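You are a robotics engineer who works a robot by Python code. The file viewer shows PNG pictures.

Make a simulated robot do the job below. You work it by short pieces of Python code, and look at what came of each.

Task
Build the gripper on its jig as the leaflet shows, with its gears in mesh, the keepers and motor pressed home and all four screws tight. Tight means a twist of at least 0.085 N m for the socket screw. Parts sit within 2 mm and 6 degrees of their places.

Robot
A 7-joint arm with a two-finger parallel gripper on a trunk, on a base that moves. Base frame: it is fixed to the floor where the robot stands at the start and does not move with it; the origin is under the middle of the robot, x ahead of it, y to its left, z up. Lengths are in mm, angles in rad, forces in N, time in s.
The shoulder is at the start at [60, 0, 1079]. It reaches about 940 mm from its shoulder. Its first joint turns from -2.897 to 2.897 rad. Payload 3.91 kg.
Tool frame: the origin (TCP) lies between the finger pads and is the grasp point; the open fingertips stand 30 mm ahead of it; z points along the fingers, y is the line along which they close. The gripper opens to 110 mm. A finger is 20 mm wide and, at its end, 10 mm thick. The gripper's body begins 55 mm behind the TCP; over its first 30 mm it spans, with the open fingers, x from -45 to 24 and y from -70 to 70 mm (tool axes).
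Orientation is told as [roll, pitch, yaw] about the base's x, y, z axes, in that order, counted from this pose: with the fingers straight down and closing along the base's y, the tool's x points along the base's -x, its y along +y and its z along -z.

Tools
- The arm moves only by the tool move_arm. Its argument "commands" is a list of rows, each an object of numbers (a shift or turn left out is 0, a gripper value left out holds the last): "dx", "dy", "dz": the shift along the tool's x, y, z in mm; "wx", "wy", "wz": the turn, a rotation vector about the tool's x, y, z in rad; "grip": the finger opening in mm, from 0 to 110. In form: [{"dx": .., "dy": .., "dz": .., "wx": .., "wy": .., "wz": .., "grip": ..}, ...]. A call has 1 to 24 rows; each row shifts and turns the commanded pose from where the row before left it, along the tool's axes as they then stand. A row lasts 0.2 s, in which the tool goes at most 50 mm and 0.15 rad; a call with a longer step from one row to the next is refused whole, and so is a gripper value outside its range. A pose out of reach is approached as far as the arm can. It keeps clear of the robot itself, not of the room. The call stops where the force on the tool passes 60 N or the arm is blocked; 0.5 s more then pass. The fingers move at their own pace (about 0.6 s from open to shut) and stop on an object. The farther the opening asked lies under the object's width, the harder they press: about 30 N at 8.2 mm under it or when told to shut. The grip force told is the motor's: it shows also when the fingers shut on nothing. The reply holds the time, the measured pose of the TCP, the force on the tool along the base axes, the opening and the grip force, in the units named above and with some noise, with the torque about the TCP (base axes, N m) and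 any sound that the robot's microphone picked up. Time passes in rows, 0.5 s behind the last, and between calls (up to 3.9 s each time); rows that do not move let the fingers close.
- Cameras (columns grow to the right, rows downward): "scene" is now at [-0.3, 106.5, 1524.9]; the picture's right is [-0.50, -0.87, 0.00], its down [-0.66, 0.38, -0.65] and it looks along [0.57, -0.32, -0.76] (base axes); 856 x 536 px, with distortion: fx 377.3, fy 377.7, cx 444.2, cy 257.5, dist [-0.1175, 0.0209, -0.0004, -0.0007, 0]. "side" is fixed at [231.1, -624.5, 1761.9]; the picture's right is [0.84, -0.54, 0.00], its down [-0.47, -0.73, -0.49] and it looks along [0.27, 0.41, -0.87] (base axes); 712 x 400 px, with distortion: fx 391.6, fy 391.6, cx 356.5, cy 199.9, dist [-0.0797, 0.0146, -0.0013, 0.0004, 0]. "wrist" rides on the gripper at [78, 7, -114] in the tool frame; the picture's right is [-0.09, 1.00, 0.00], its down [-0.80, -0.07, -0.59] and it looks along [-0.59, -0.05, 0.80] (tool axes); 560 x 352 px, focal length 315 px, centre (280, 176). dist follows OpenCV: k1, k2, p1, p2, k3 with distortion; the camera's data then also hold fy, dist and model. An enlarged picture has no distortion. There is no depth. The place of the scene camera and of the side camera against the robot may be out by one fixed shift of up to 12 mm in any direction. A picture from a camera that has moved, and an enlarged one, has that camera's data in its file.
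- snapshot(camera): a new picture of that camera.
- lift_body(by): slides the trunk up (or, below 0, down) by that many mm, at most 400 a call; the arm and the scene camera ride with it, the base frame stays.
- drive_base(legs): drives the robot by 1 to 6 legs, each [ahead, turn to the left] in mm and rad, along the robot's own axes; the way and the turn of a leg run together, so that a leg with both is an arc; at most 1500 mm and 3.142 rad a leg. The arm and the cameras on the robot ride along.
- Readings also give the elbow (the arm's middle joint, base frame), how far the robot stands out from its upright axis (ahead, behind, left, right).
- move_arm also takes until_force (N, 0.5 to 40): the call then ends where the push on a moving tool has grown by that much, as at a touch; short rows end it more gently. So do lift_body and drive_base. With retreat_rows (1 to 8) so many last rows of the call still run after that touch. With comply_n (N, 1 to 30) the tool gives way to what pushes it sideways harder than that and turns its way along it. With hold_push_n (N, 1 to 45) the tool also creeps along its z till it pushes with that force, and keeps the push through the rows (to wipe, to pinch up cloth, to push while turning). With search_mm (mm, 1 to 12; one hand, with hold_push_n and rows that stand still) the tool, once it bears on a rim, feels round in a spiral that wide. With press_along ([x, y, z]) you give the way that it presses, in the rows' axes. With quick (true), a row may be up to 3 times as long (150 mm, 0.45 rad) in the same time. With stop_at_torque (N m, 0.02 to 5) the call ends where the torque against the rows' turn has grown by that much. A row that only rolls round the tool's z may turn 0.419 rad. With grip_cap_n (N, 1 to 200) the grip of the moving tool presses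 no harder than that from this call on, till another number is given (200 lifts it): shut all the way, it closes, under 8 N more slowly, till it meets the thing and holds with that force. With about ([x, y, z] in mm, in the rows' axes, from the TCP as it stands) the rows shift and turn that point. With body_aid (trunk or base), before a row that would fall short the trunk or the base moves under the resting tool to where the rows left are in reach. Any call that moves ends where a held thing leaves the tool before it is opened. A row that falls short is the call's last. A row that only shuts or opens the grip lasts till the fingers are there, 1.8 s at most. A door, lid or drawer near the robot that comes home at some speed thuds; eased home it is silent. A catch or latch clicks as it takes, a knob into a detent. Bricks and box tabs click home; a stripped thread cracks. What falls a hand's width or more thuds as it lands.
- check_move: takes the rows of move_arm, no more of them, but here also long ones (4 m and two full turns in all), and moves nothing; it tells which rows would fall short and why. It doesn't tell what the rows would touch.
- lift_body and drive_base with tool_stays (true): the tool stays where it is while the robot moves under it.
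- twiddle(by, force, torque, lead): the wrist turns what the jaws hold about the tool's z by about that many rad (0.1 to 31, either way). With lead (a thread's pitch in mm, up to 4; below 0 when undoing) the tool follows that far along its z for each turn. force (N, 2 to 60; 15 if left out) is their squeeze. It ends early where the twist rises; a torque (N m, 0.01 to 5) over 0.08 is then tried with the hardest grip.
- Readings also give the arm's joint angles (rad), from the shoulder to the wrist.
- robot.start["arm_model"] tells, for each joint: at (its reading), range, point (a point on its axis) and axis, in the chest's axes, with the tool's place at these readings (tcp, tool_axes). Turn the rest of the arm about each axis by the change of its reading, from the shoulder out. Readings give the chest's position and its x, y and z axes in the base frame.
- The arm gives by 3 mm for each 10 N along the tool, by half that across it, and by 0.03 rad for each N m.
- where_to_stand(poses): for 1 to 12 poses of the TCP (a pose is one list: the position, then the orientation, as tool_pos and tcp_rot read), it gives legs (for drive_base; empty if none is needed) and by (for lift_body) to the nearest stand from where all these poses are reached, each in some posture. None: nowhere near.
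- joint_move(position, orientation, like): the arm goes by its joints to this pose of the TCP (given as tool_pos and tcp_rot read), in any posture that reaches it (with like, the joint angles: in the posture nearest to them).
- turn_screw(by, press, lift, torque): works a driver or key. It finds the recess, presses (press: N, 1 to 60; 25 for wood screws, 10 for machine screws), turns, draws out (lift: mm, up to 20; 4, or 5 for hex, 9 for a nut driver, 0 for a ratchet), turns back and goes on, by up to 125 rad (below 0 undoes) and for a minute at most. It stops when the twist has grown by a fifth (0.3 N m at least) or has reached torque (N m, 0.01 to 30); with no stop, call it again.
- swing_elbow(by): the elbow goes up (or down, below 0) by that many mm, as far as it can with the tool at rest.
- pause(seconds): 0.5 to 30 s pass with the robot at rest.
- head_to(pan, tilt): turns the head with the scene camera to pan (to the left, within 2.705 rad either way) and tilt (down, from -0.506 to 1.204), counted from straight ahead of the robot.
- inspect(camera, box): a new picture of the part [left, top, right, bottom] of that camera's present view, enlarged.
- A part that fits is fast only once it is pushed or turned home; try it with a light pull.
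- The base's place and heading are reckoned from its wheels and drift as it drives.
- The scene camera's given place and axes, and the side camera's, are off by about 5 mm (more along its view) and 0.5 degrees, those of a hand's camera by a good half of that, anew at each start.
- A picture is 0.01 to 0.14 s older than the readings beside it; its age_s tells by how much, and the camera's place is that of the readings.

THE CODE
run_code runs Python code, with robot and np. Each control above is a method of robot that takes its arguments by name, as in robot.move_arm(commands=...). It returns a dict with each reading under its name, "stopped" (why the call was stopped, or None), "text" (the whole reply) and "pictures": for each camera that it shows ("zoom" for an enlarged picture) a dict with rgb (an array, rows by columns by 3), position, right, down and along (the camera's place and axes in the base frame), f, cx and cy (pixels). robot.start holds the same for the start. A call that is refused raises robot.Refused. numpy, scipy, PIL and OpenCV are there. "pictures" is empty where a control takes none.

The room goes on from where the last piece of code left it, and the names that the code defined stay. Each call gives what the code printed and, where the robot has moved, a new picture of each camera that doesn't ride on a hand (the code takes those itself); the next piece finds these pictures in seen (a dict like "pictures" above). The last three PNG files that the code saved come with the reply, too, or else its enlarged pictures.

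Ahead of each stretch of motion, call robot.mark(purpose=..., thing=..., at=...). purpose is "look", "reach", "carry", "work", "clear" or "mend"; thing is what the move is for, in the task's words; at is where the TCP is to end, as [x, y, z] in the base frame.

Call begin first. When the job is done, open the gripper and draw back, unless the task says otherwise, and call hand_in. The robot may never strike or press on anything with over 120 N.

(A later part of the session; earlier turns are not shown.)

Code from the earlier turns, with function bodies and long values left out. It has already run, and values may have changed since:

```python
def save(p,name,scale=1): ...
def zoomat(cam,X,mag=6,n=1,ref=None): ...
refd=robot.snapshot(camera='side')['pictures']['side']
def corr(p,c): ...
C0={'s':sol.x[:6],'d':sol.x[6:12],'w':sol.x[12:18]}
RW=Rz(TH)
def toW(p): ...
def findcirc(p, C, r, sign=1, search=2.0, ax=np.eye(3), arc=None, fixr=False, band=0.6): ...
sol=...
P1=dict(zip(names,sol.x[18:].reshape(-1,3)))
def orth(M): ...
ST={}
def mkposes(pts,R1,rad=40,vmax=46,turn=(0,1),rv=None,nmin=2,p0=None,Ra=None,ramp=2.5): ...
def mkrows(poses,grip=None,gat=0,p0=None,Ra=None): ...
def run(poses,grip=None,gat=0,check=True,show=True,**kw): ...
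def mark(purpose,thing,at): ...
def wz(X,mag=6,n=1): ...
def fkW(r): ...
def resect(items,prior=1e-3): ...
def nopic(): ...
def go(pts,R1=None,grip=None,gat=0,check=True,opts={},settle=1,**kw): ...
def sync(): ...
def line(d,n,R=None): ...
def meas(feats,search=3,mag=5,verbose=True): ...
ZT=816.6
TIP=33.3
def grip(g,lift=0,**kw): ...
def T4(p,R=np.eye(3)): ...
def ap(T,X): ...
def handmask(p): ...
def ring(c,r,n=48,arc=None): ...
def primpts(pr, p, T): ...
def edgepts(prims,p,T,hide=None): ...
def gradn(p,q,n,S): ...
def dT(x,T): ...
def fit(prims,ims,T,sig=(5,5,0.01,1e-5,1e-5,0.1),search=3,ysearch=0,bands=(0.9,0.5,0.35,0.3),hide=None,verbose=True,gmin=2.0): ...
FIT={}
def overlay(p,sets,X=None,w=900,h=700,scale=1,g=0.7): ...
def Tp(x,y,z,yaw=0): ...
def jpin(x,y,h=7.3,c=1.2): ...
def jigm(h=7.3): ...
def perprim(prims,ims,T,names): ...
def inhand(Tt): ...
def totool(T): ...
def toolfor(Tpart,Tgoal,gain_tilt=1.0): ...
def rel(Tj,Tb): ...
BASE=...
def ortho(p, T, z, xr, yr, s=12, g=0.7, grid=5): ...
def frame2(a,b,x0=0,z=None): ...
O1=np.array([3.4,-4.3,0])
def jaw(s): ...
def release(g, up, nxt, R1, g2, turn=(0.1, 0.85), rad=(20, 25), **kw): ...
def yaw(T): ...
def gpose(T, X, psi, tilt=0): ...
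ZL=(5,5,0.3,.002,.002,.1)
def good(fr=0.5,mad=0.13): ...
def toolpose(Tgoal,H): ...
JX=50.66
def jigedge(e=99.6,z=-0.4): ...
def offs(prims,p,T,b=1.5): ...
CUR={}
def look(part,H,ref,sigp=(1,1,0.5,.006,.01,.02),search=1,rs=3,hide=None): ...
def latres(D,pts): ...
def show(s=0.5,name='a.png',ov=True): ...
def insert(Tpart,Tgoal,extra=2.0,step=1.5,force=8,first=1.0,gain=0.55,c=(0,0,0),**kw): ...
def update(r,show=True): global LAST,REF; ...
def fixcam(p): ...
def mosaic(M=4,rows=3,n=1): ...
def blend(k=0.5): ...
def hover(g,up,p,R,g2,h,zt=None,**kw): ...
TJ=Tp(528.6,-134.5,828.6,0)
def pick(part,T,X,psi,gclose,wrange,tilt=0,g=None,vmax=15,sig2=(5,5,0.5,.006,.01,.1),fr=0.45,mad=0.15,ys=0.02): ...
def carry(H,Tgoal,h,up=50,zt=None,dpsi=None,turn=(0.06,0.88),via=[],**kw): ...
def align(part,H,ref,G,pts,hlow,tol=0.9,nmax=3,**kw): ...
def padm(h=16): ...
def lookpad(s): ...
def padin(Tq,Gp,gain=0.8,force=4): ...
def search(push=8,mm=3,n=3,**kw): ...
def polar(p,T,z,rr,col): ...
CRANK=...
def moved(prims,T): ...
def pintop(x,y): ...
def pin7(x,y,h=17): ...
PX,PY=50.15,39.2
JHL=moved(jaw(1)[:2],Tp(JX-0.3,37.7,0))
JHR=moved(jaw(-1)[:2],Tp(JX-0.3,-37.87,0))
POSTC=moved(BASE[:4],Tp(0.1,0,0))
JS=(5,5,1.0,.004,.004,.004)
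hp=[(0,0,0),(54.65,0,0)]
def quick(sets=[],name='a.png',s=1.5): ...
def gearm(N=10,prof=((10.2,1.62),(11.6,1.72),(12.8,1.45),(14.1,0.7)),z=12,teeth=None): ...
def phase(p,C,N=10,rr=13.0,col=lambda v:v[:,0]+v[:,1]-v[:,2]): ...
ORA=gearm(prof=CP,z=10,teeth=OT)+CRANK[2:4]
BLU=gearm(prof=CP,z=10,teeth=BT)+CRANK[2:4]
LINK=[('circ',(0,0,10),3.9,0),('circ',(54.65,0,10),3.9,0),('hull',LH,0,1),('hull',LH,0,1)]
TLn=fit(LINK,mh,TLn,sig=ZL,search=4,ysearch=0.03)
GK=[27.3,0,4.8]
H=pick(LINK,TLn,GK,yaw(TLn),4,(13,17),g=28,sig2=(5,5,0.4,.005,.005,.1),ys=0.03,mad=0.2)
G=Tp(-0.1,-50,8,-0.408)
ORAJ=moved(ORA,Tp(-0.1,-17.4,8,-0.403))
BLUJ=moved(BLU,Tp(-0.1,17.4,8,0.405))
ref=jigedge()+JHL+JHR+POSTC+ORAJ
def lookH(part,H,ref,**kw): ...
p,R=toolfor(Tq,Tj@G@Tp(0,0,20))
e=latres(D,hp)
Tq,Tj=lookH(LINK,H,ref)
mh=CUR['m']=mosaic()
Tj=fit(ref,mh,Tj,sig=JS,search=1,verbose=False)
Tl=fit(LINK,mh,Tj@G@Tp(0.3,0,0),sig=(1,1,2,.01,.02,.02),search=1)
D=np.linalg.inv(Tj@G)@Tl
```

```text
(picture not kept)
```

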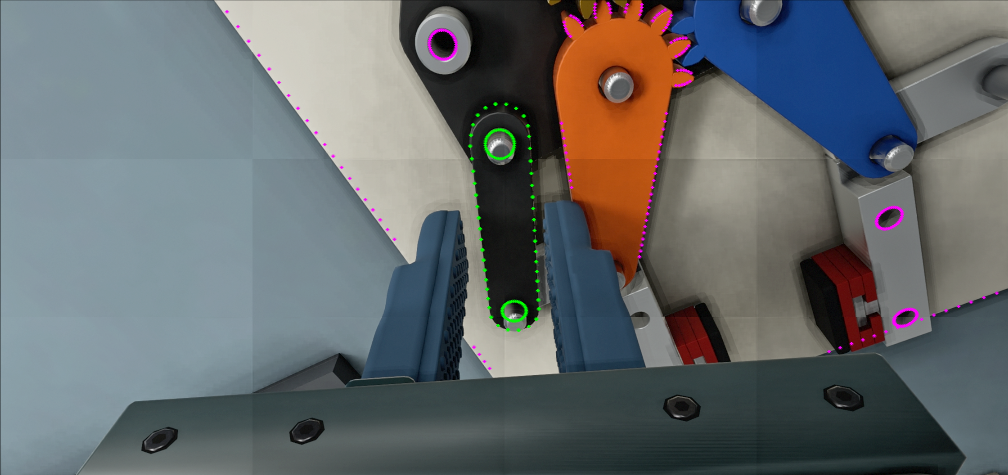

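```python
blend(0.5)
TLf=T4(O1)@frame2(P1['lF2'],P1['lF1'],0,ZT);GKF=[27.3,0,3.4];TILT=0.2
p,R=gpose(TLf,GKF,yaw(TLf)-np.pi/2,TILT)
mark('reach','far link',p)
r=go([[740,70,945],p+[0,0,48],p+[0,0,20]],R,rad=[60,14],turn=(0,0.8),grip=86,gat=2)
print(r['joint angles'],RW@r['elbow'])
mh=mosaic();TLf=fit(LINK,mh,TLf,sig=ZL,search=4,ysearch=0.03);quick([(LINK,TLf)])
```

```text
t145.3 p=[946.6  58.9 873.4] rpy=[0.006, -0.198, -0.703] F=[ 0.  -0.1 -0.2] T=[0.01 0.04 0.02] open 86.1 gf 0 | err [-1.7 -2.   1. ] [ 6. -2.  1.]
[-0.08, 1.089, 0.033, 0.738, -0.183, 1.178, 0.866] [ 567.53   44.72 1126.  ]
  fit [936.48  33.73 816.71] rpy [-0.0002, -0.0001, 0.8677] n 174/176 mad 0.063 sd [0.09 0.08 0.14 1.93 1.92 1.81]
at 145 s; pictures: scene, side, n.png, a.png
```

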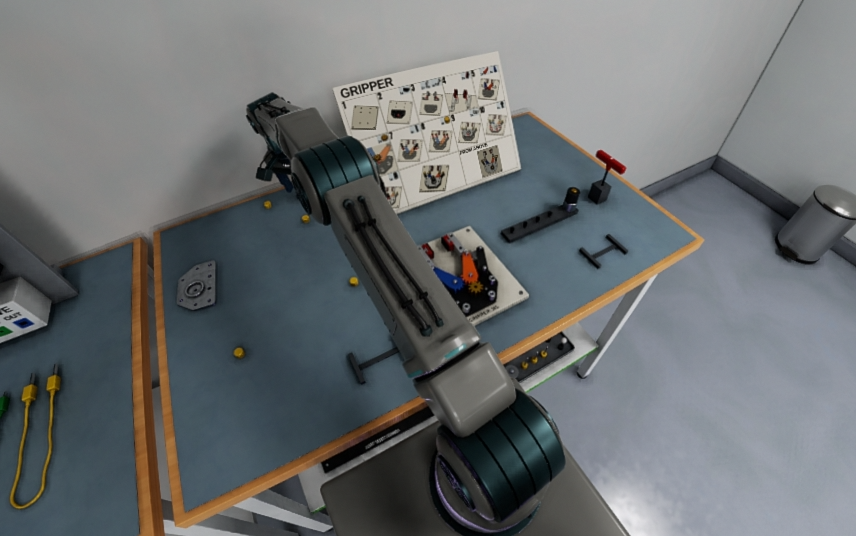

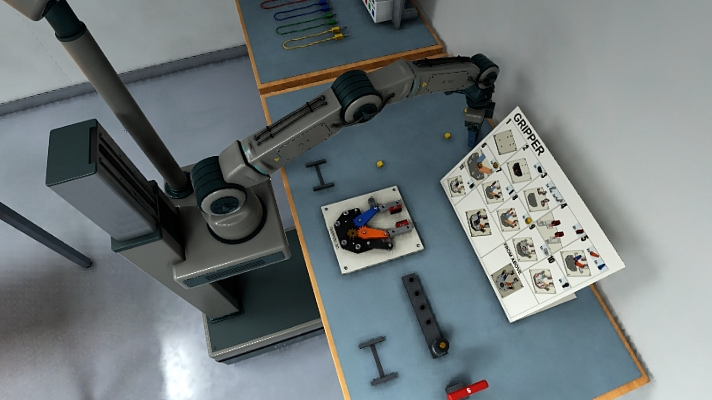

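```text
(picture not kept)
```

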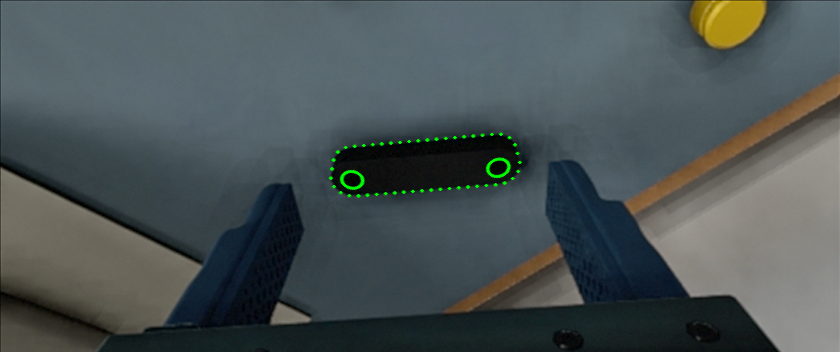

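```python
GKF=[27.3,-4,5.2]
H=pick(LINK,TLf,GKF,yaw(TLf)-np.pi/2,58,(66,72),tilt=TILT,g=82,sig2=(5,5,0.4,.005,.005,.1),ys=0.03,mad=0.2)
print(ap(np.linalg.inv(H),[[-0.8,0,TIP],[9.2,-35,TIP],[-10.8,-35,TIP]]))
G=Tp(0.1,50,8,0.405);mark('carry','far link',toolpose(TJ@G,H)[0])
p,R=toolpose(TJ@G,H)
r=go([ST['cp']+[0,0,42],[740,50,925],p+[0,0,50],p+[0,0,23]],R,rad=[16,60,15],turn=(0.15,0.88))
ref=jigedge()+JHL+JHR+POSTC+ORAJ+BLUJ
Tq,Tj=lookH(LINK,H,ref,rs=4);rel(Tj@G,Tq);show(0.55)
```

```text
t146.5 p=[952.7  57.7 854.6] rpy=[0.006, -0.198, -0.703] F=[-0.1  0.3  0.4] T=[-0.01 -0.02 -0.01] open 81.6 gf 0 | err [1.1 0.9 0.2] [ 6. -2.  1.]
  grasp point off by [ 0.28 -1.28  0.4 ]
t147.0 p=[952.8  58.2 854.4] rpy=[-0.004, -0.199, -0.702] F=[ 0.8 -0.1  0.1] T=[-0.05 -0.01 -0.02] open 69.1 gf 30 | err [1.2 1.5 0. ] [-2.  3.  1.]
  fit [937.28  34.98 816.53] rpy [-0.0023, -0.0006, 0.8686] n 144/158 mad 0.062 sd [0.12 0.09 0.18 4.09 4.01 3.43]
[[ 27.64  -4.19   5.39]
 [ -7.37   5.62   3.59]
 [ -7.36 -13.99   7.5 ]]
t150.0 p=[554.5 -69.3 896.6] rpy=[-0.007, -0.197, -1.164] F=[0.7 0.7 0.2] T=[ 0.    0.02 -0.01] open 69.1 gf 30 | err [ 1.5  1.4 -0.9] [-1.  2.  1.]
  part 139/158 0.11 slip [-0.11 -0.03  0.26] | jig 261/348 0.05 [ 527.6  -136.38  828.64] [-6.37  1.64  1.8 ]
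  rel [ 3.42  1.65 22.25] rot mrad [ 6.84 -0.7  -2.98]
at 150 s; pictures: scene, side, n.png, a.png
```

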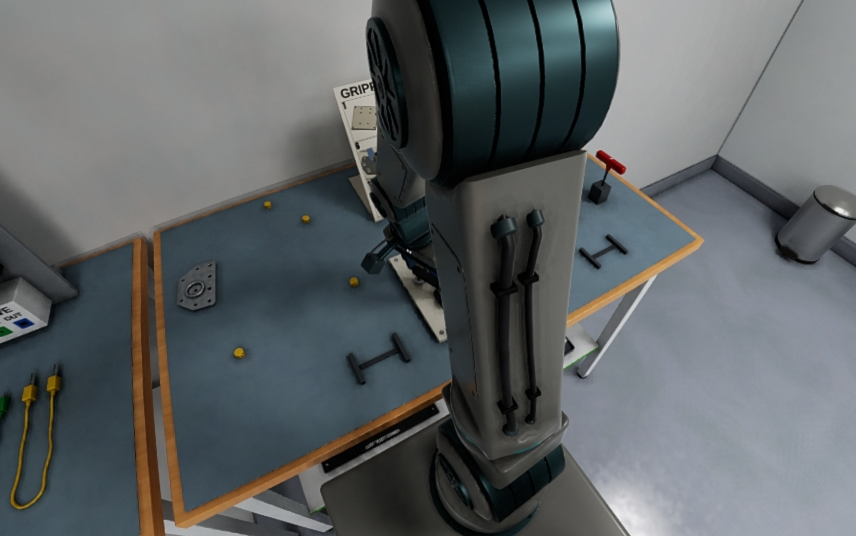

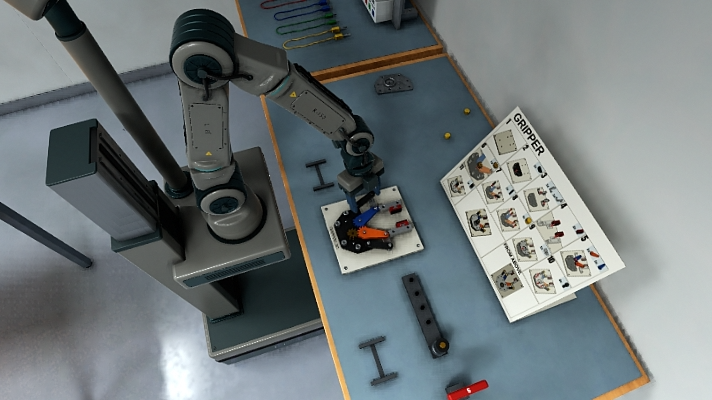

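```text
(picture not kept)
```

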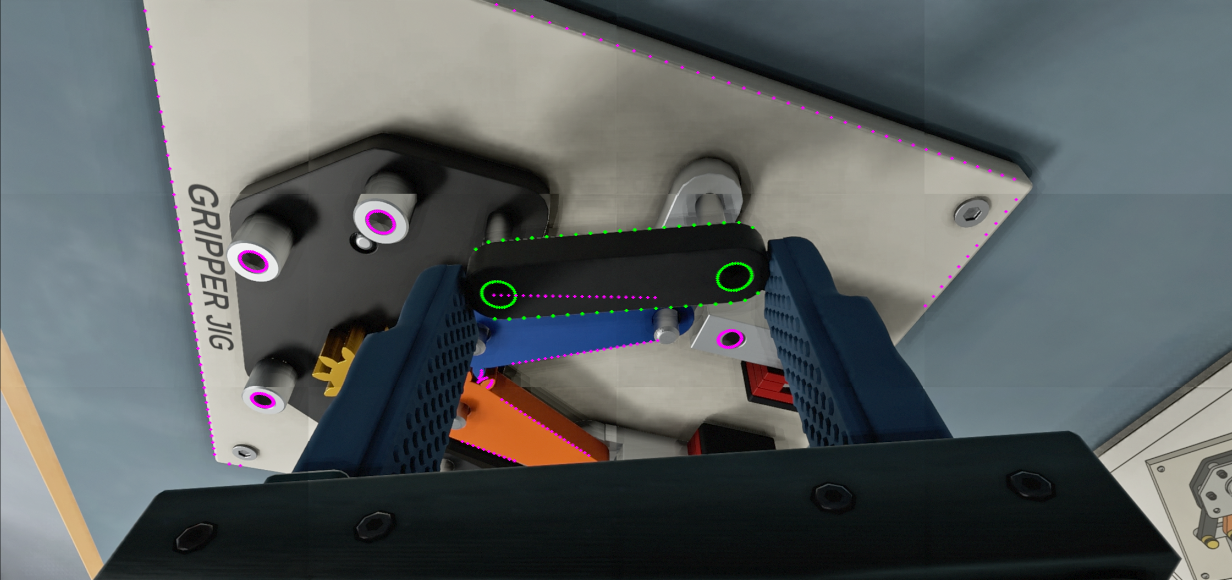

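```python
G=Tp(-0.15,49.9,8,0.404)
p,R=toolfor(Tq,Tj@G@Tp(0,0,20));blend(0.55)
r=go([p],R,vmax=5,check=False)
Tq,Tj=lookH(LINK,H,ref);D=rel(Tj@G,Tq);e=latres(D,hp);print(e)
assert e<1.5
r=insert(Tq,Tj@G@Tp(0,0,2.3),c=(27,0,0),extra=0,step=1.8,force=6,gain=0.7)
Tq,Tj=lookH(LINK,H,ref);D=rel(Tj@G,Tq);show(0.45,ov=False)
```

```text
t150.9 p=[552.8 -70.5 894.8] rpy=[-0.006, -0.197, -1.163] F=[-0.3  0.3 -0.2] T=[-0.01 -0.02  0.02] open 69.1 gf 30 | err [1.1 1.6 0.5] [ 7.  1. -1.]
  part 136/158 0.11 slip [-0.05 -0.01  0.24] | jig 273/351 0.09 [ 528.35 -135.48  828.89] [-0.05  4.09 -0.23]
  rel [ 0.6   1.   19.85] rot mrad [-0.05 -1.22  0.81]
1.204159412972498
t153.0 p=[551.8 -70.6 888.6] rpy=[-0.01, -0.208, -1.161] F=[ 0.5  0.2 -0.4] T=[-0.06  0.02  0.02] open 69.0 gf 30 | err [-0.8  0.7 11.3] [-12.  -1.   1.]
   >> ['stopped in row 8: the force on the tool changed by as much as was asked']
   goal z 877.23 now 888.56
  part 128/158 0.09 slip [-0.16 -0.08  0.13] | jig 249/349 0.07 [ 527.67 -135.82  828.83] [-2.7   4.11  1.27]
  rel [ 0.25  0.71 14.07] rot mrad [-9.63  2.72  2.61]
at 153 s; pictures: scene, side, n.png, a.png
```

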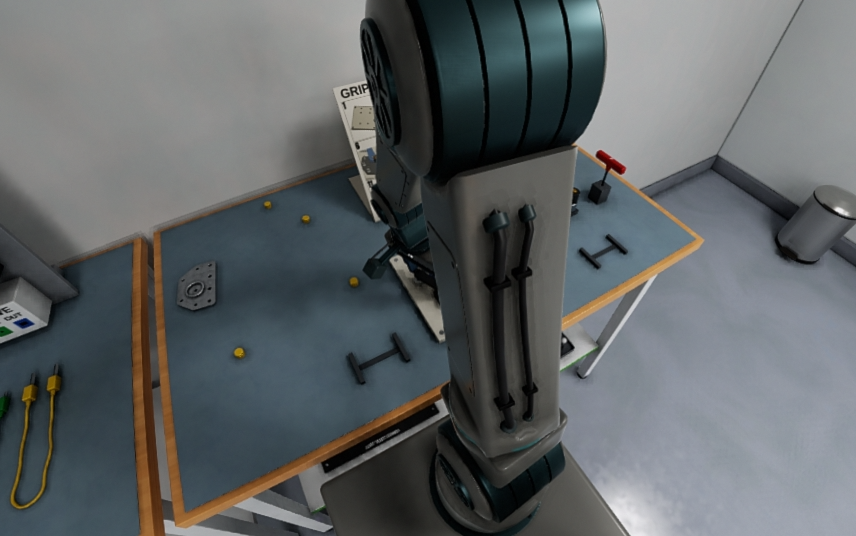

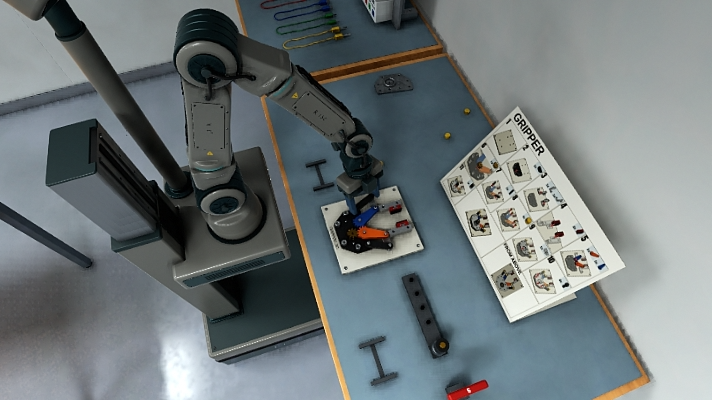

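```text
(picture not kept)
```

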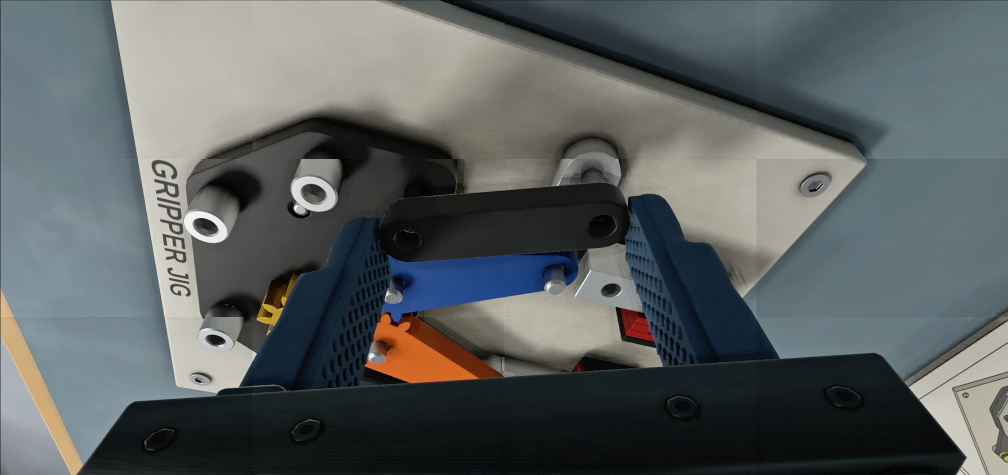

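```python
r=insert(Tq,Tj@G@Tp(0,0,2.3),c=(27,0,0),extra=0.3,step=1.3,force=10,gain=1.0,first=0.2)
Tq,Tj=lookH(LINK,H,ref);D=rel(Tj@G,Tq);show(0.45,ov=False)
```

```text
t155.5 p=[551.6 -71.  874.9] rpy=[-0.004, -0.203, -1.163] F=[0.4 0.2 1. ] T=[ 0.01  0.   -0.01] open 69.1 gf 30 | err [-0.2  0.4 -1.7] [ 7. -4.  2.]
   goal z 876.86 now 874.88
  part 115/158 0.08 slip [ 0.28 -0.   -0.14] | jig 274/329 0.08 [ 527.14 -136.37  828.23] [-8.68  1.31  2.96]
  rel [1.09 1.23 1.28] rot mrad [-0.97 -7.62 -0.83]
at 156 s; pictures: scene, side, n.png, a.png
```

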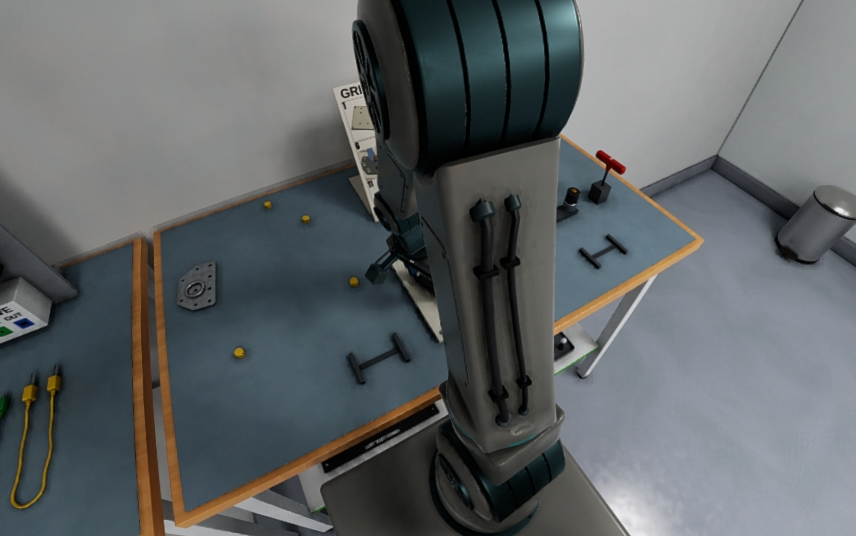

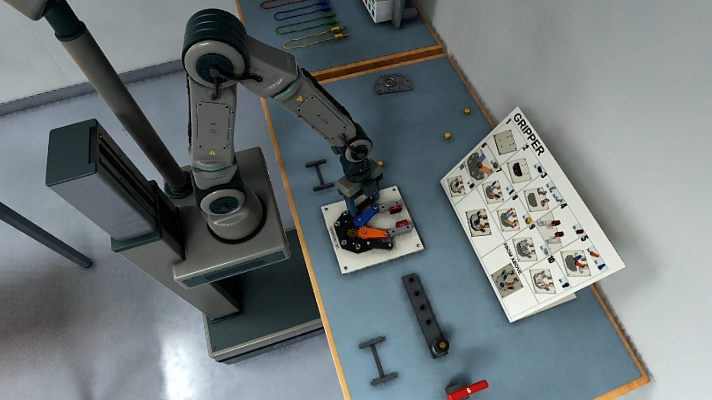

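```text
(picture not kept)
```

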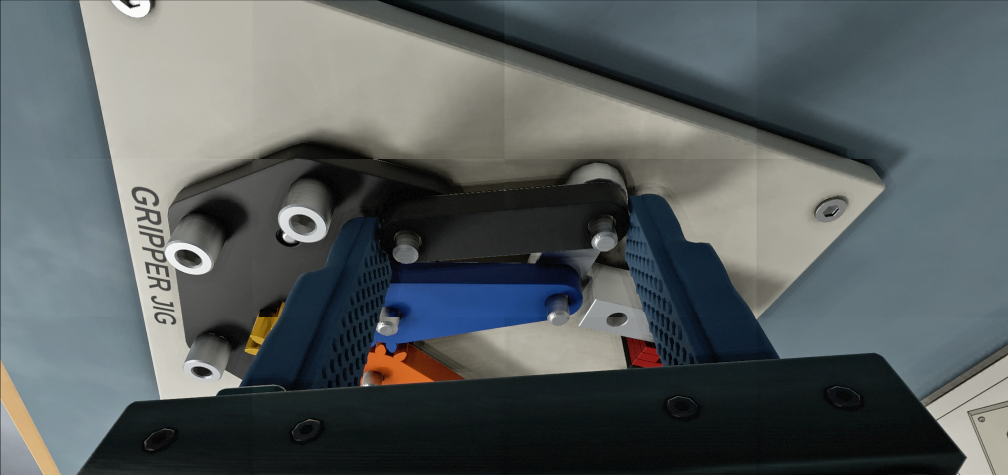

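```python
KEEP=[('rev',(0,0,0),[(8,0),(8,10.2),(7.2,11)],0),('circ',(0,0,11),7.2,0)]
ZK=(5,5,0.3,.002,.002,1e-5)
def keepT(n): return Tp(*(P1[n][:2]+O1[:2]),ZT)
GKp=[0,0,2.5]
TK=keepT('k3');p,R=gpose(TK,GKp,0)
mark('reach','first keeper',p)
r=hover(73.5,42,p,R,32,20)
mh=mosaic();TK=fit(KEEP,mh,TK,sig=ZK,search=4);print(offs(KEEP,mh,TK,0.8))
# side camera on the assembly
cD=sol.x[6:12]
def sidez(X1,n=3): return corr(toW(corr(zoomat('side',RW.T@np.array(X1,float),6,n,refd),C0['d'])),cD)
TJ1=Tp(525.61,-130.79,828.6,0.001)
sv=sidez(ap(TJ1,[25,0,18]));TJs=fit(jigedge(),sv,TJ1,sig=(1,1,0.05,1e-4,1e-4,.003),search=0.5)
def pinpos(sv,T,y,x=PX,z=26):
    c=findcirc(sv,ap(T,[x,y,z-1.0]),3.4,0,0.8,band=0.4);return ap(np.linalg.inv(T),c[0])[:2],np.round(c[1:3],2)
for y in (71.7,39.2,-39.2,-71.7):print(pinpos(sv,TJs,y))
for y in (50,17.5,-17.5,-50):print(pinpos(sv,TJs,y,0,25))
save(overlay(sv,[([('circ',(PX,y,26),2.3,0) for y in (71.7,39.2,-39.2,-71.7)],TJs)],ap(TJs,[25,0,18]),1200,900,2.3),'a.png')
```

```text
t159.6 p=[646.1  48.1 871.3] rpy=[-0.003, 0.001, -0.004] F=[-0.3  0.2  0.6] T=[-0.01  0.05 -0.01] open 31.5 gf 0 | err [ 1.5 -1.8 -1.1] [-3.  1. -4.]
  fit [646.32  50.98 816.73] rpy [0.0001, 0.0006, 0.0] n 85/88 mad 0.096 sd [0.14 0.04 0.27 1.95 1.98 0.01]
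[(0.07, 48, 53), (-0.03, 40, 53)]
  fit [ 525.59 -130.96  828.61] rpy [0.0, -0.0, 0.0012] n 138/138 mad 0.066 sd [0.04 0.04 0.05 0.1  0.1  0.45]
(array([49.89, 72.29]), array([3.49, 0.04]))
(array([49.85, 39.76]), array([3.48, 0.03]))
(array([ 50.36, -39.14]), array([3.37, 0.04]))
(array([ 49.8 , -71.71]), array([3.41, 0.03]))
(array([-0.46, 50.52]), array([3.45, 0.05]))
(array([-0.02, 17.71]), array([3.29, 0.03]))
(array([  0.31, -17.14]), array([3.37, 0.02]))
(array([  0.6 , -49.68]), array([3.39, 0.03]))
at 160 s; pictures: scene, side, n.png, a.png
```

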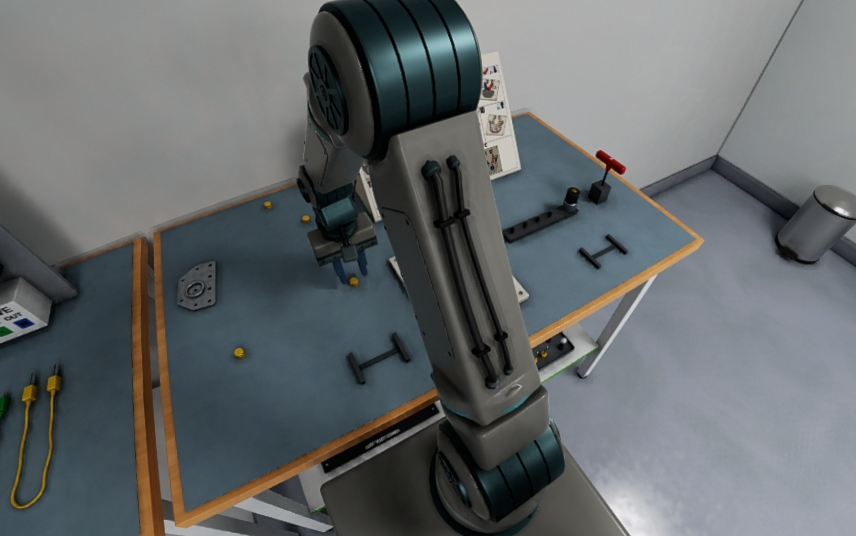

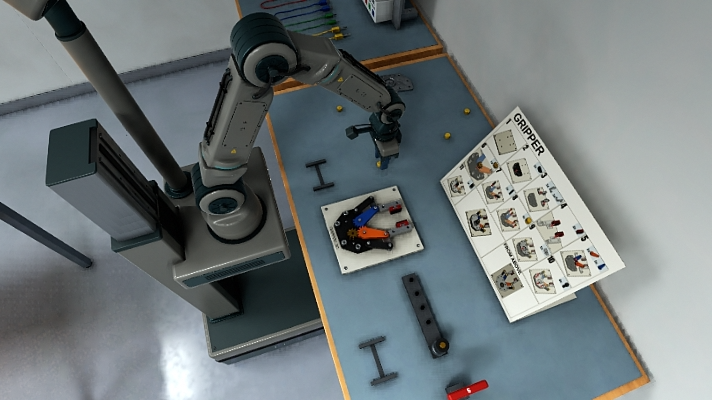

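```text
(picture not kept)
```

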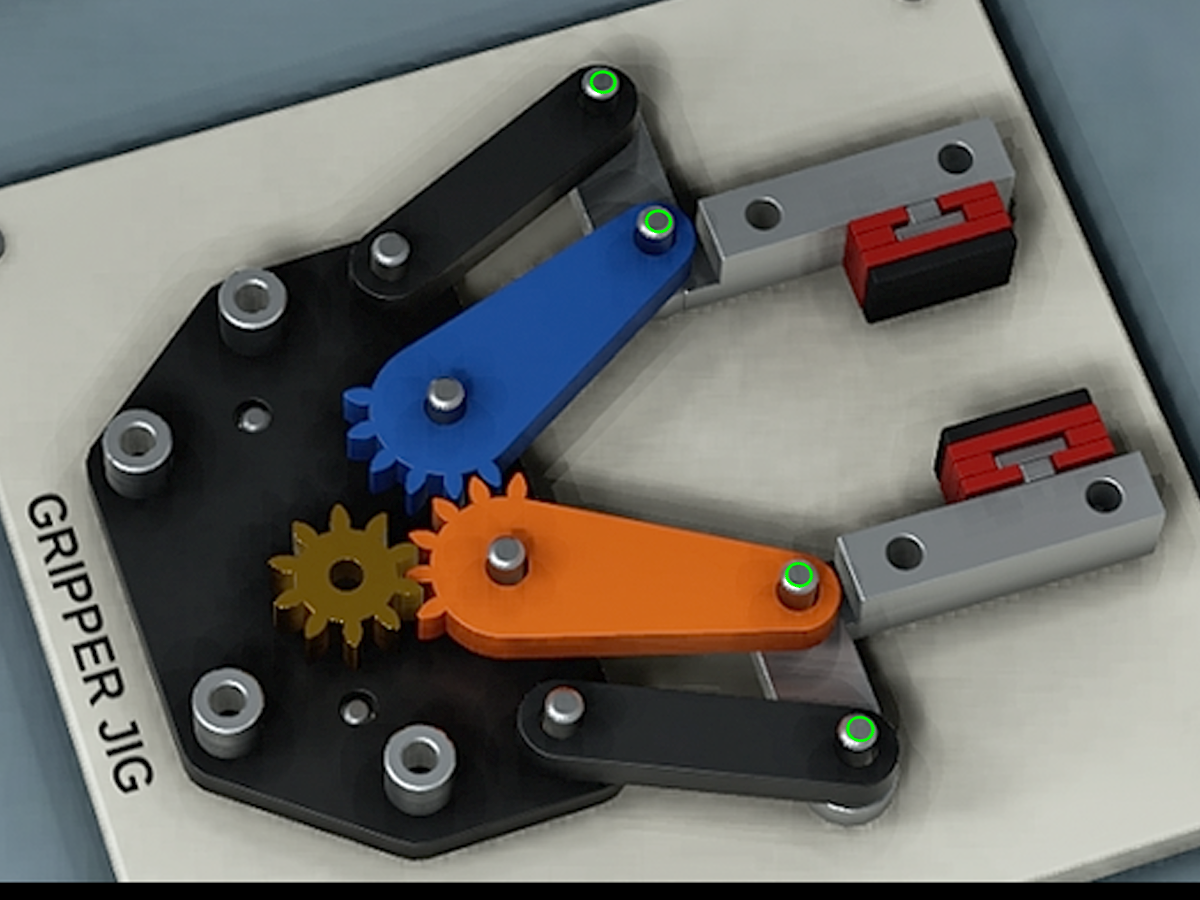

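```python
def composite(sv,TJs):
    out={};I=np.linalg.inv(TJs);sg=(1,1,0.03,1e-4,1e-4,.02)
    for n,pr,T in (('jl',jaw(1),Tp(JX,38,0)),('jr',jaw(-1),Tp(JX,-38,0)),('base',BASE[:4],Tp(0,0,0)),('ora',ORA+CRANK[4:],Tp(0,-17.5,8,-0.409)),('blu',BLU+CRANK[4:],Tp(0,17.5,8,0.409))):
        out[n]=I@fit(pr,sv,TJs@T,sig=sg,search=0.8,verbose=False);print('  ',n,out[n][:3,3],round(yaw(out[n]),4),end=';')
    print();return out
AS=composite(sv,TJs)
def mkref(): return jigedge()+moved(jaw(1)[:2],AS['jl'])+moved(jaw(-1)[:2],AS['jr'])+moved(BASE[:4],AS['base'])+moved(ORA,AS['ora'])+moved(BLU,AS['blu'])
ref=mkref()
KP={'ro':(49.8,-71.75),'ri':(50.35,-39.2),'li':(49.85,39.7),'lo':(49.9,72.2)}
def pickkeep(TK,psi=0,tilt=0,X=GKp):
    return pick(KEEP,TK,X,psi,4,(13,17),tilt=tilt,g=27,sig2=(5,5,0.3,.003,.003,1e-5),ys=0,mad=0.2)
def lookK(H,rs=4): return look(KEEP,H,ref,sigp=(0.3,0.3,0.15,.002,.002,1e-5),search=0.5,rs=rs)
H=pickkeep(TK);print(H[:3,3])
G=Tp(*KP['ro'],18);mark('carry','first keeper',toolpose(TJ@G,H)[0])
r=carry(H,TJ@G,13,up=65)
Tq,Tj=lookK(H);rel(Tj@G,Tq);show(0.55)
```

```text
jl [50.09 38.16 -0.  ] 0.0005;   jr [ 50.58 -37.71  -0.  ] -0.0154;   base [-0.22  0.32  0.  ] 0.0096;   ora [  0.34 -17.48   8.  ] -0.4077;   blu [-0.12 17.92  8.  ] 0.4151;
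t160.7 p=[645.7  50.6 853.5] rpy=[-0.003, 0.001, -0.005] F=[-0.9 -0.5  0.1] T=[0.   0.   0.04] open 26.5 gf 0 | err [ 0.2 -0.4  0.9] [-3.  1. -5.]
  grasp point off by [1.38 0.15 0.79]
t161.3 p=[645.7  50.6 853.4] rpy=[-0.003, 0.001, -0.005] F=[-0.5 -0.   0.8] T=[-0.01  0.02  0.02] open 14.5 gf 30 | err [ 0.1 -0.4  0.9] [-3.  1. -5.]
  fit [645.42  50.14 816.92] rpy [0.0004, 0.0023, 0.0] n 50/50 mad 0.143 sd [0.18 0.08 0.29 2.98 2.96 0.01]
[ 0.18 -0.32 36.51]
t163.7 p=[ 577.1 -207.1  897. ] rpy=[-0.003, 0.002, -0.006] F=[-0.1 -0.   0.4] T=[-0.01 -0.    0.02] open 14.5 gf 30 | err [-1.4 -1.3  0.9] [ 0.  3. -1.]
  part 40/50 0.13 slip [-0.15 -0.01 -0.03] | jig 259/277 0.04 [ 528.52 -134.02  828.34] [-2.73 -3.6  -1.84]
  rel [-1.05 -1.81 13.85] rot mrad [3.   6.95 0.78]
at 164 s; pictures: scene, side, n.png, a.png
```

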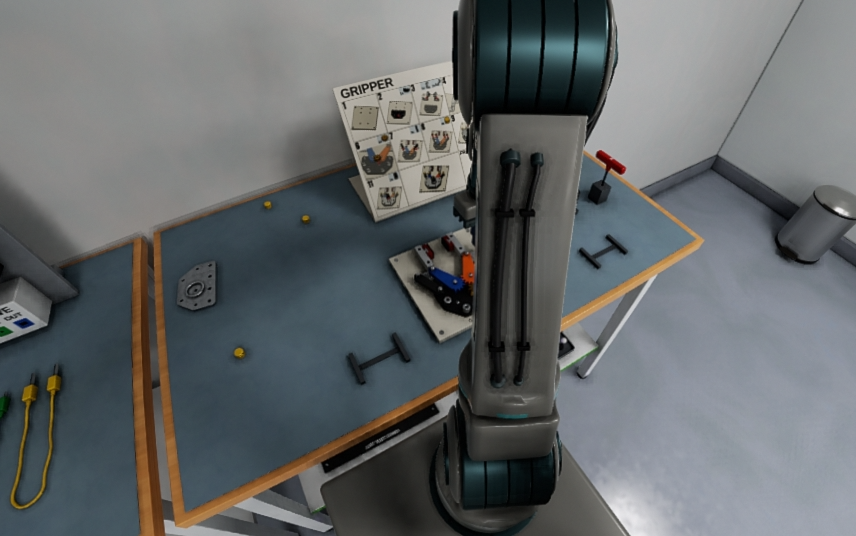

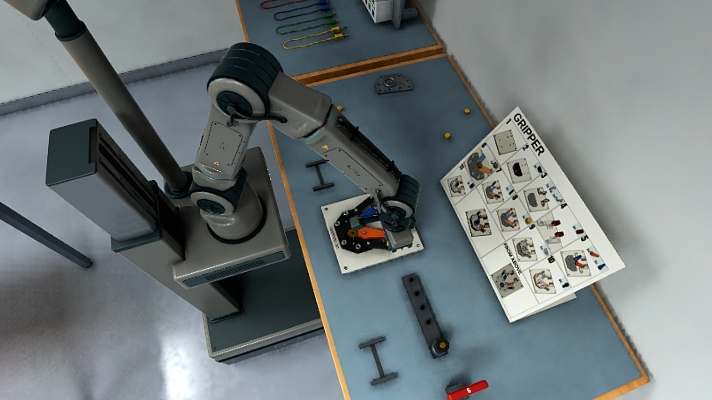

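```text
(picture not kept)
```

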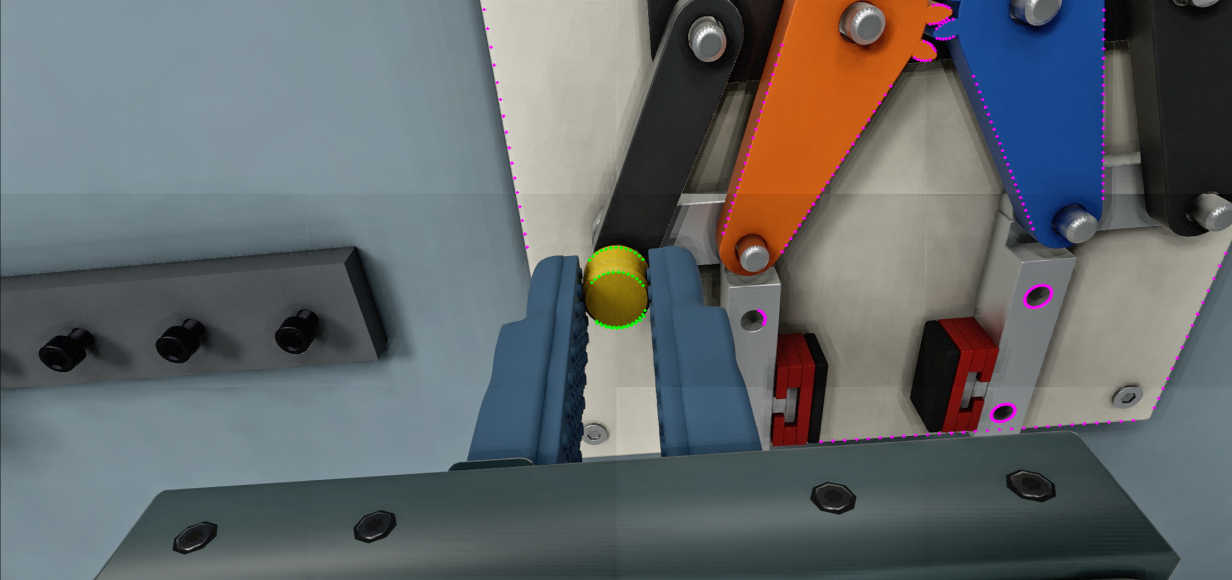

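```python
def shift(Tq,Tg,k=0.55,vmax=5):
    p=ST['p']+Tg[:3,3]-Tq[:3,3];blend(k);return go([p],ST['cR'],vmax=vmax,check=False)
shift(Tq,Tj@G@Tp(0,0,9.8))
Tq,Tj=lookK(H,2);D=rel(Tj@G,Tq)
assert np.linalg.norm(D[:2,3])<1.6
def down(Tq,Tg,force=10,extra=2,step=1.2,gain=0.7,first=0.4):
    sync();d=Tg[:3,3]-Tq[:3,3];h=-d[2];n=int(np.ceil((h+extra-first)/step));p=ST['p']+d*[gain,gain,0]
    r=run([(p-[0,0,z],ST['R']) for z in np.linspace(first,h+extra,n+1)],check=False,until_force=force);return r
r=down(Tq,Tj@G,force=10)
Tq,Tj=lookK(H,2);D=rel(Tj@G,Tq)
```

```text
t164.6 p=[ 578.9 -204.3  893.4] rpy=[-0.003, 0.002, -0.006] F=[0.7 0.2 0.2] T=[ 0.01  0.   -0.01] open 14.5 gf 30 | err [0.7 1.  0.4] [ 0.  1. -0.]
  part 39/50 0.13 slip [-0.16 -0.01 -0.02] | jig 241/241 0.04 [ 528.99 -133.86  828.36] [-6.09 -1.2   0.39]
  rel [ 0.06  0.66 10.04] rot mrad [ 6.37  4.16 -1.08]
t167.1 p=[ 579.3 -205.3  883.5] rpy=[-0.004, -0.0, -0.005] F=[0.  0.6 6.3] T=[-0.01  0.05 -0.01] open 14.5 gf 30 | err [ 0.4 -0.5  2.2] [-0. -2.  1.]
   >> ['heard: snap']
  part 51/51 0.14 slip [-0.03 -0.1  -0.01] | jig 203/203 0.06 [ 528.88 -134.38  828.67] [-5.44 -3.43  0.46]
  rel [ 0.5   0.13 -0.18] rot mrad [ 5.43  4.72 -0.46]
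at 167 s; pictures: scene, side, n.png
```

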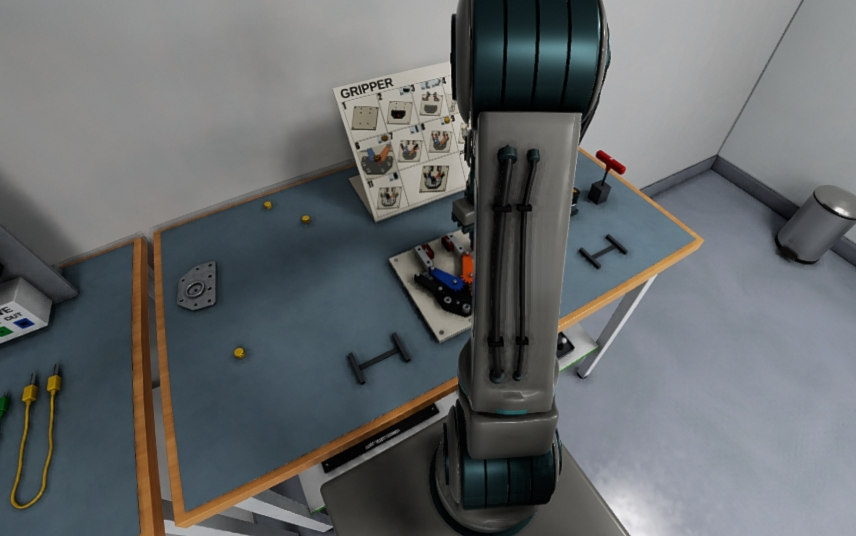

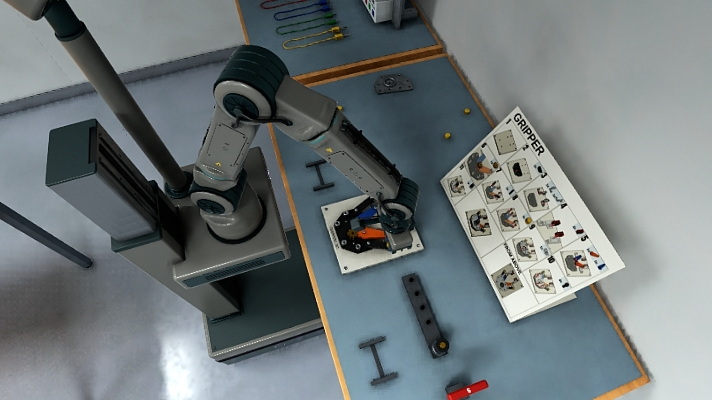

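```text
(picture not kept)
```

```python
def keeper(n,tgt,label,psi=0,tilt=0,via=[]):
    global H,Tq,Tj,G
    TK=keepT(n);X=GKp if not tilt else [1.0,0,4.0];p,R=gpose(TK,X,psi,tilt)
    mark('reach',label,p)
    zt=max(ST['cp'][2]+40,p[2]+45) if not via else p[2]+45
    r=release(24,40,via+[np.r_[p[:2],zt],p+[0,0,20]],R,32,rad=[20]+[60]*len(via)+[18])
    assert not r['stopped']
    mh=mosaic();TK=fit(KEEP,mh,TK,sig=ZK,search=4);good(0.6,0.2)
    H=pickkeep(TK,psi,tilt,X)
    G=Tp(*KP[tgt],18,0);mark('carry',label,toolpose(TJ@G,H)[0])
    r=carry(H,TJ@G,13,up=65 if not via else 15,via=via[::-1],zt=925)
    Tq,Tj=lookK(H);D=rel(Tj@G,Tq)
    if np.linalg.norm(D[:2,3])>0.9:
        shift(Tq,Tj@G@Tp(0,0,9.8));Tq,Tj=lookK(H,2);D=rel(Tj@G,Tq)
    assert np.linalg.norm(D[:2,3])<1.5
    r=down(Tq,Tj@G,force=12,extra=2.5)
    Tq,Tj=lookK(H,2);D=rel(Tj@G,Tq);return r
def good(fr=0.5,mad=0.13):
    n=len(FIT['e']);N=sum(d[6] for d in FIT['D']);ok=n>fr*N and np.median(abs(FIT['e']))<max(mad,0.2)
    if not ok: quick();raise RuntimeError('fit is poor %d/%d'%(n,N))
r=keeper('k4','ri','second keeper');show(0.45,ov=False)
```

```text
t171.8 p=[597.  291.4 871.5] rpy=[-0.001, 0.0, 0.002] F=[-0.7 -0.3 -1.6] T=[-0.02 -0.04 -0.02] open 31.6 gf 0 | err [ 2.8  0.3 -0.9] [-1.  0.  2.]
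  fit [595.03 291.85 816.62] rpy [0.0, 0.0006, 0.0] n 86/88 mad 0.082 sd [0.14 0.04 0.27 1.96 1.99 0.01]
t173.1 p=[593.7 291.9 851.2] rpy=[-0.002, -0.001, 0.002] F=[ 0.7  0.4 -1. ] T=[ 0.04 -0.04  0.  ] open 26.6 gf 0 | err [-0.6  0.  -1.3] [-2. -1.  2.]
  grasp point off by [-0.3  -0.26 -1.23]
t173.7 p=[593.5 292.  851.2] rpy=[-0.002, -0.001, 0.002] F=[ 0.2 -0.3  0.1] T=[-0.03  0.01 -0.04] open 15.0 gf 30 | err [-0.7  0.1 -1.3] [-2. -1.  2.]
  fit [595.01 291.49 816.62] rpy [0.0, 0.0024, 0.0] n 53/54 mad 0.137 sd [0.18 0.07 0.29 2.98 2.94 0.01]
t177.2 p=[ 578.3 -172.2  893.2] rpy=[-0.001, -0.001, 0.002] F=[-0.4  0.5 -0.3] T=[-0.04  0.01 -0.02] open 15.0 gf 30 | err [ 1.  1. -1.] [ 1.  2. -0.]
  part 54/55 0.13 slip [-0.   -0.03 -0.01] | jig 325/347 0.06 [ 528.35 -133.98  828.66] [-2.69 -1.99  0.98]
  rel [ 1.2   0.37 11.78] rot mrad [ 3.47  4.53 -1.11]
t177.9 p=[ 575.7 -172.9  891.3] rpy=[-0.001, -0.001, 0.003] F=[-0.2 -0.5 -0.2] T=[-0.05 -0.01  0.02] open 15.0 gf 30 | err [-1.4 -0.4  0.1] [1. 1. 1.]
  part 51/55 0.11 slip [-0.07 -0.03 -0.01] | jig 316/317 0.06 [ 528.48 -133.94  828.67] [-3.85 -1.96  1.5 ]
  rel [-1.52 -0.44  9.84] rot mrad [ 4.73  4.81 -0.84]
Traceback (most recent call last):
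  File "code87", line 22, in <module>
    r=keeper('k4','ri','second keeper');show(0.45,ov=False)
  File "code87", line 16, in keeper
    assert np.linalg.norm(D[:2,3])<1.5
           ^^^^^^^^^^^^^^^^^^^^^^^^^^^
AssertionError
at 178 s; pictures: scene, side, n.png
```

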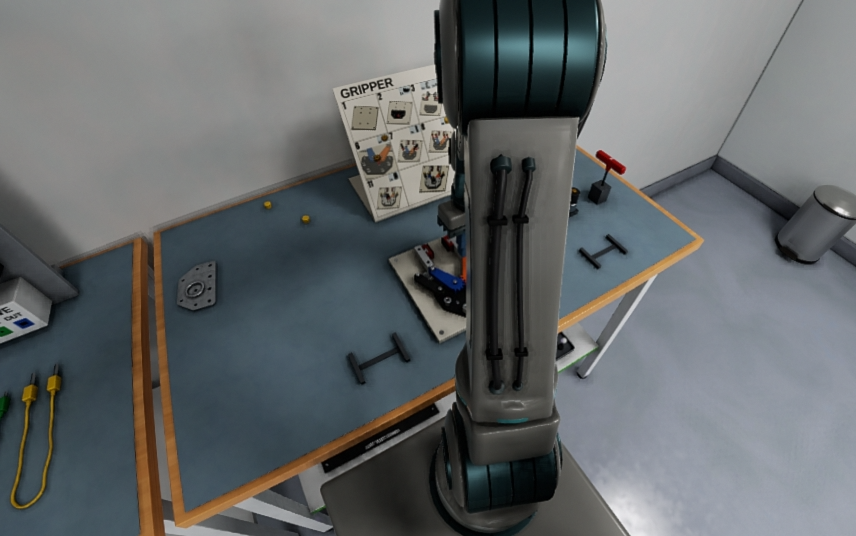

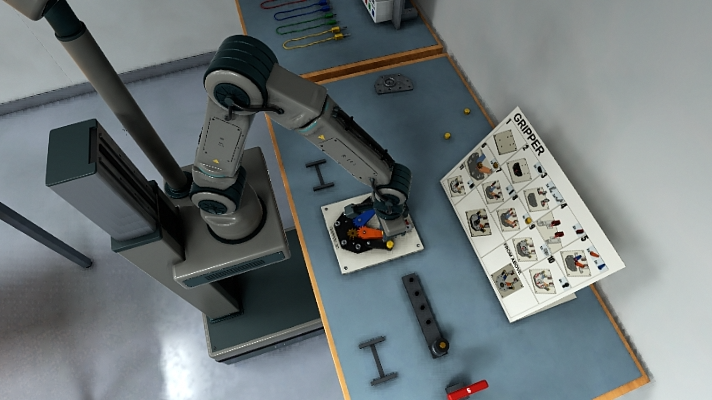

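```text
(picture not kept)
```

```python
r=down(Tq,Tj@G,force=12,extra=2.5,gain=0.5)
Tq,Tj=lookK(H,2);D=rel(Tj@G,Tq)
```

```text
t180.5 p=[ 575.8 -172.6  881.2] rpy=[-0.002, -0.007, 0.003] F=[ 5.2 -0.   8.9] T=[-0.02 -0.14 -0.01] open 15.0 gf 30 | err [-0.7  0.1  2.2] [-1. -6.  1.]
   >> ['heard: snap']
  part 53/55 0.13 slip [-0.04 -0.04 -0.02] | jig 249/271 0.06 [ 527.9  -134.05  828.13] [-3.18 -2.96  1.11]
  rel [-0.66  0.    0.28] rot mrad [ 2.77 -0.32  0.28]
at 181 s; pictures: scene, side, n.png
```

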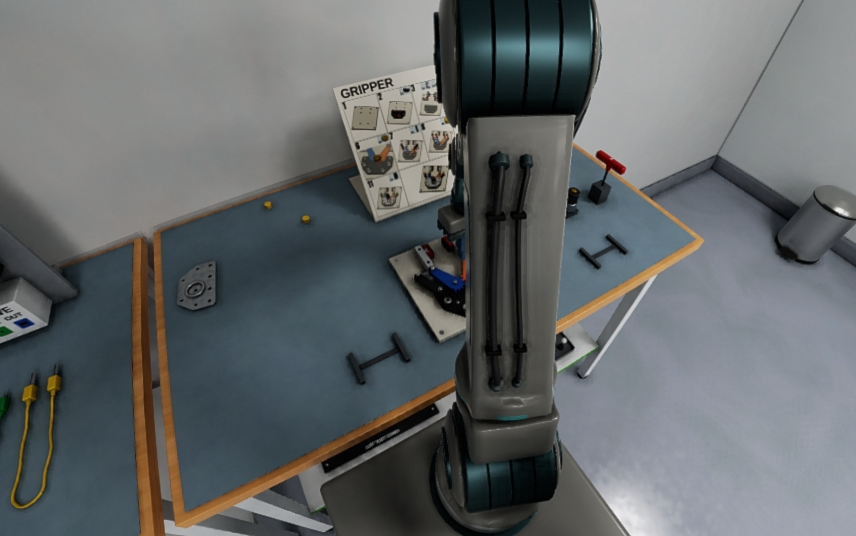

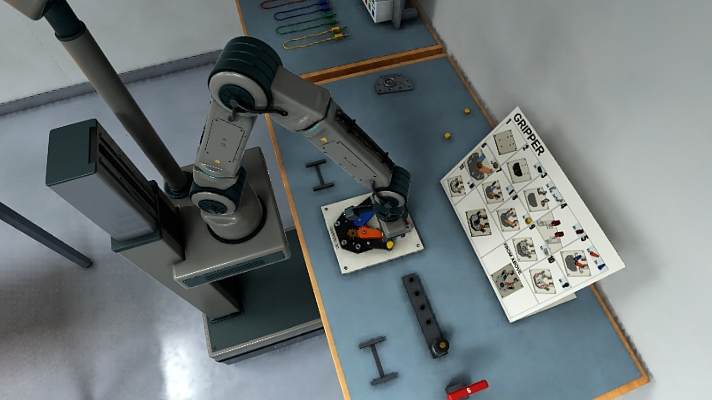

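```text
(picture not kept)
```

```python
def keeper(n,tgt,label,psi=0,tilt=0,via=[]):
    global H,Tq,Tj,G
    TK=keepT(n);X=[0,0,3.0] if not tilt else [1.5,0,4.8];p,R=gpose(TK,X,psi,tilt)
    mark('reach',label,p)
    r=release(24,40,via+[p+[0,0,45],p+[0,0,20]],R,32,rad=[20]+[60]*len(via)+[14])
    assert not r['stopped']
    mh=mosaic();TK=fit(KEEP,mh,TK,sig=ZK,search=4);good(0.6,0.2)
    H=pickkeep(TK,psi,tilt,X);print(H[:3,3])
    G=Tp(*KP[tgt],18,-psi);mark('carry',label,toolpose(TJ@G,H)[0])
    r=carry(H,TJ@G,13,up=15,via=via[::-1],zt=925)
    Tq,Tj=lookK(H);D=rel(Tj@G,Tq)
    if np.linalg.norm(D[:2,3])>1.45:
        T_=Tj@G@Tp(0.25*D[0,3],0.25*D[1,3],9.8);shift(Tq,T_);Tq,Tj=lookK(H,2);D=rel(Tj@G,Tq)
    assert np.linalg.norm(D[:2,3])<1.7
    r=down(Tq,Tj@G,force=13,extra=2.5,gain=0.6)
    Tq,Tj=lookK(H,2);D=rel(Tj@G,Tq);return r
ST['cp']=ST['cp']+[0,0,0]
r=keeper('k2','li','third keeper',via=[np.array([735,25,925.])]);show(0.45,ov=False)
```

```text
t184.8 p=[875.2  88.2 874. ] rpy=[0.003, -0.004, -0.007] F=[-0.3 -0.5 -0.5] T=[-0.   -0.02 -0.02] open 32.2 gf 0 | err [-1.9  2.5  1.1] [ 3. -4. -7.]
  fit [877.28  86.73 816.61] rpy [-0.0, 0.0006, -0.0] n 86/88 mad 0.082 sd [0.14 0.04 0.26 1.96 1.99 0.01]
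t186.0 p=[876.3  84.2 853.1] rpy=[0.003, -0.003, 0.002] F=[ 0.3  0.3 -0.3] T=[-0.01  0.03 -0.03] open 26.9 gf 0 | err [-0.2 -2.5  0.2] [ 3. -3.  2.]
  grasp point off by [-0.21  2.39  0.18]
t186.5 p=[876.8  83.9 852.7] rpy=[-0.002, -0.001, 0.003] F=[0.4 0.2 0. ] T=[-0.01 -0.   -0.03] open 14.9 gf 30 | err [ 0.3 -2.8 -0.2] [-2. -1.  3.]
  fit [878.59  83.1  816.67] rpy [0.0001, 0.0015, 0.0] n 46/54 mad 0.033 sd [0.16 0.05 0.27 2.92 2.86 0.01]
[-1.79 -0.72 36.03]
t189.3 p=[576.3 -97.8 897.3] rpy=[-0.002, -0.0, 0.002] F=[ 0.2 -0.4 -0.4] T=[0.03 0.02 0.01] open 14.9 gf 30 | err [-0.2 -3.8  1.7] [ 1.  3. -1.]
  part 45/54 0.07 slip [0.04 0.03 0.04] | jig 333/393 0.06 [ 528.15 -134.02  828.93] [-2.42 -2.03 -0.37]
  rel [ 0.12 -4.34 14.28] rot mrad [ 3.19  4.97 -0.83]
t190.2 p=[577.2 -96.3 894.1] rpy=[-0.002, -0.002, 0.003] F=[-0.5  0.2 -0.7] T=[-0.02  0.   -0.01] open 14.9 gf 30 | err [ 1.  -1.7  1.3] [ 0. -1.  1.]
  part 43/54 0.05 slip [0.05 0.02 0.02] | jig 331/383 0.07 [ 528.74 -134.07  829.4 ] [-1.77 -2.52  1.54]
  rel [ 0.61 -2.81 10.58] rot mrad [ 2.68  3.58 -0.91]
Traceback (most recent call last):
  File "code89", line 19, in <module>
    r=keeper('k2','li','third keeper',via=[np.array([735,25,925.])]);show(0.45,ov=False)
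  File "code89", line 15, in keeper
    assert np.linalg.norm(D[:2,3])<1.7
           ^^^^^^^^^^^^^^^^^^^^^^^^^^^
AssertionError
at 190 s; pictures: scene, side, n.png
```

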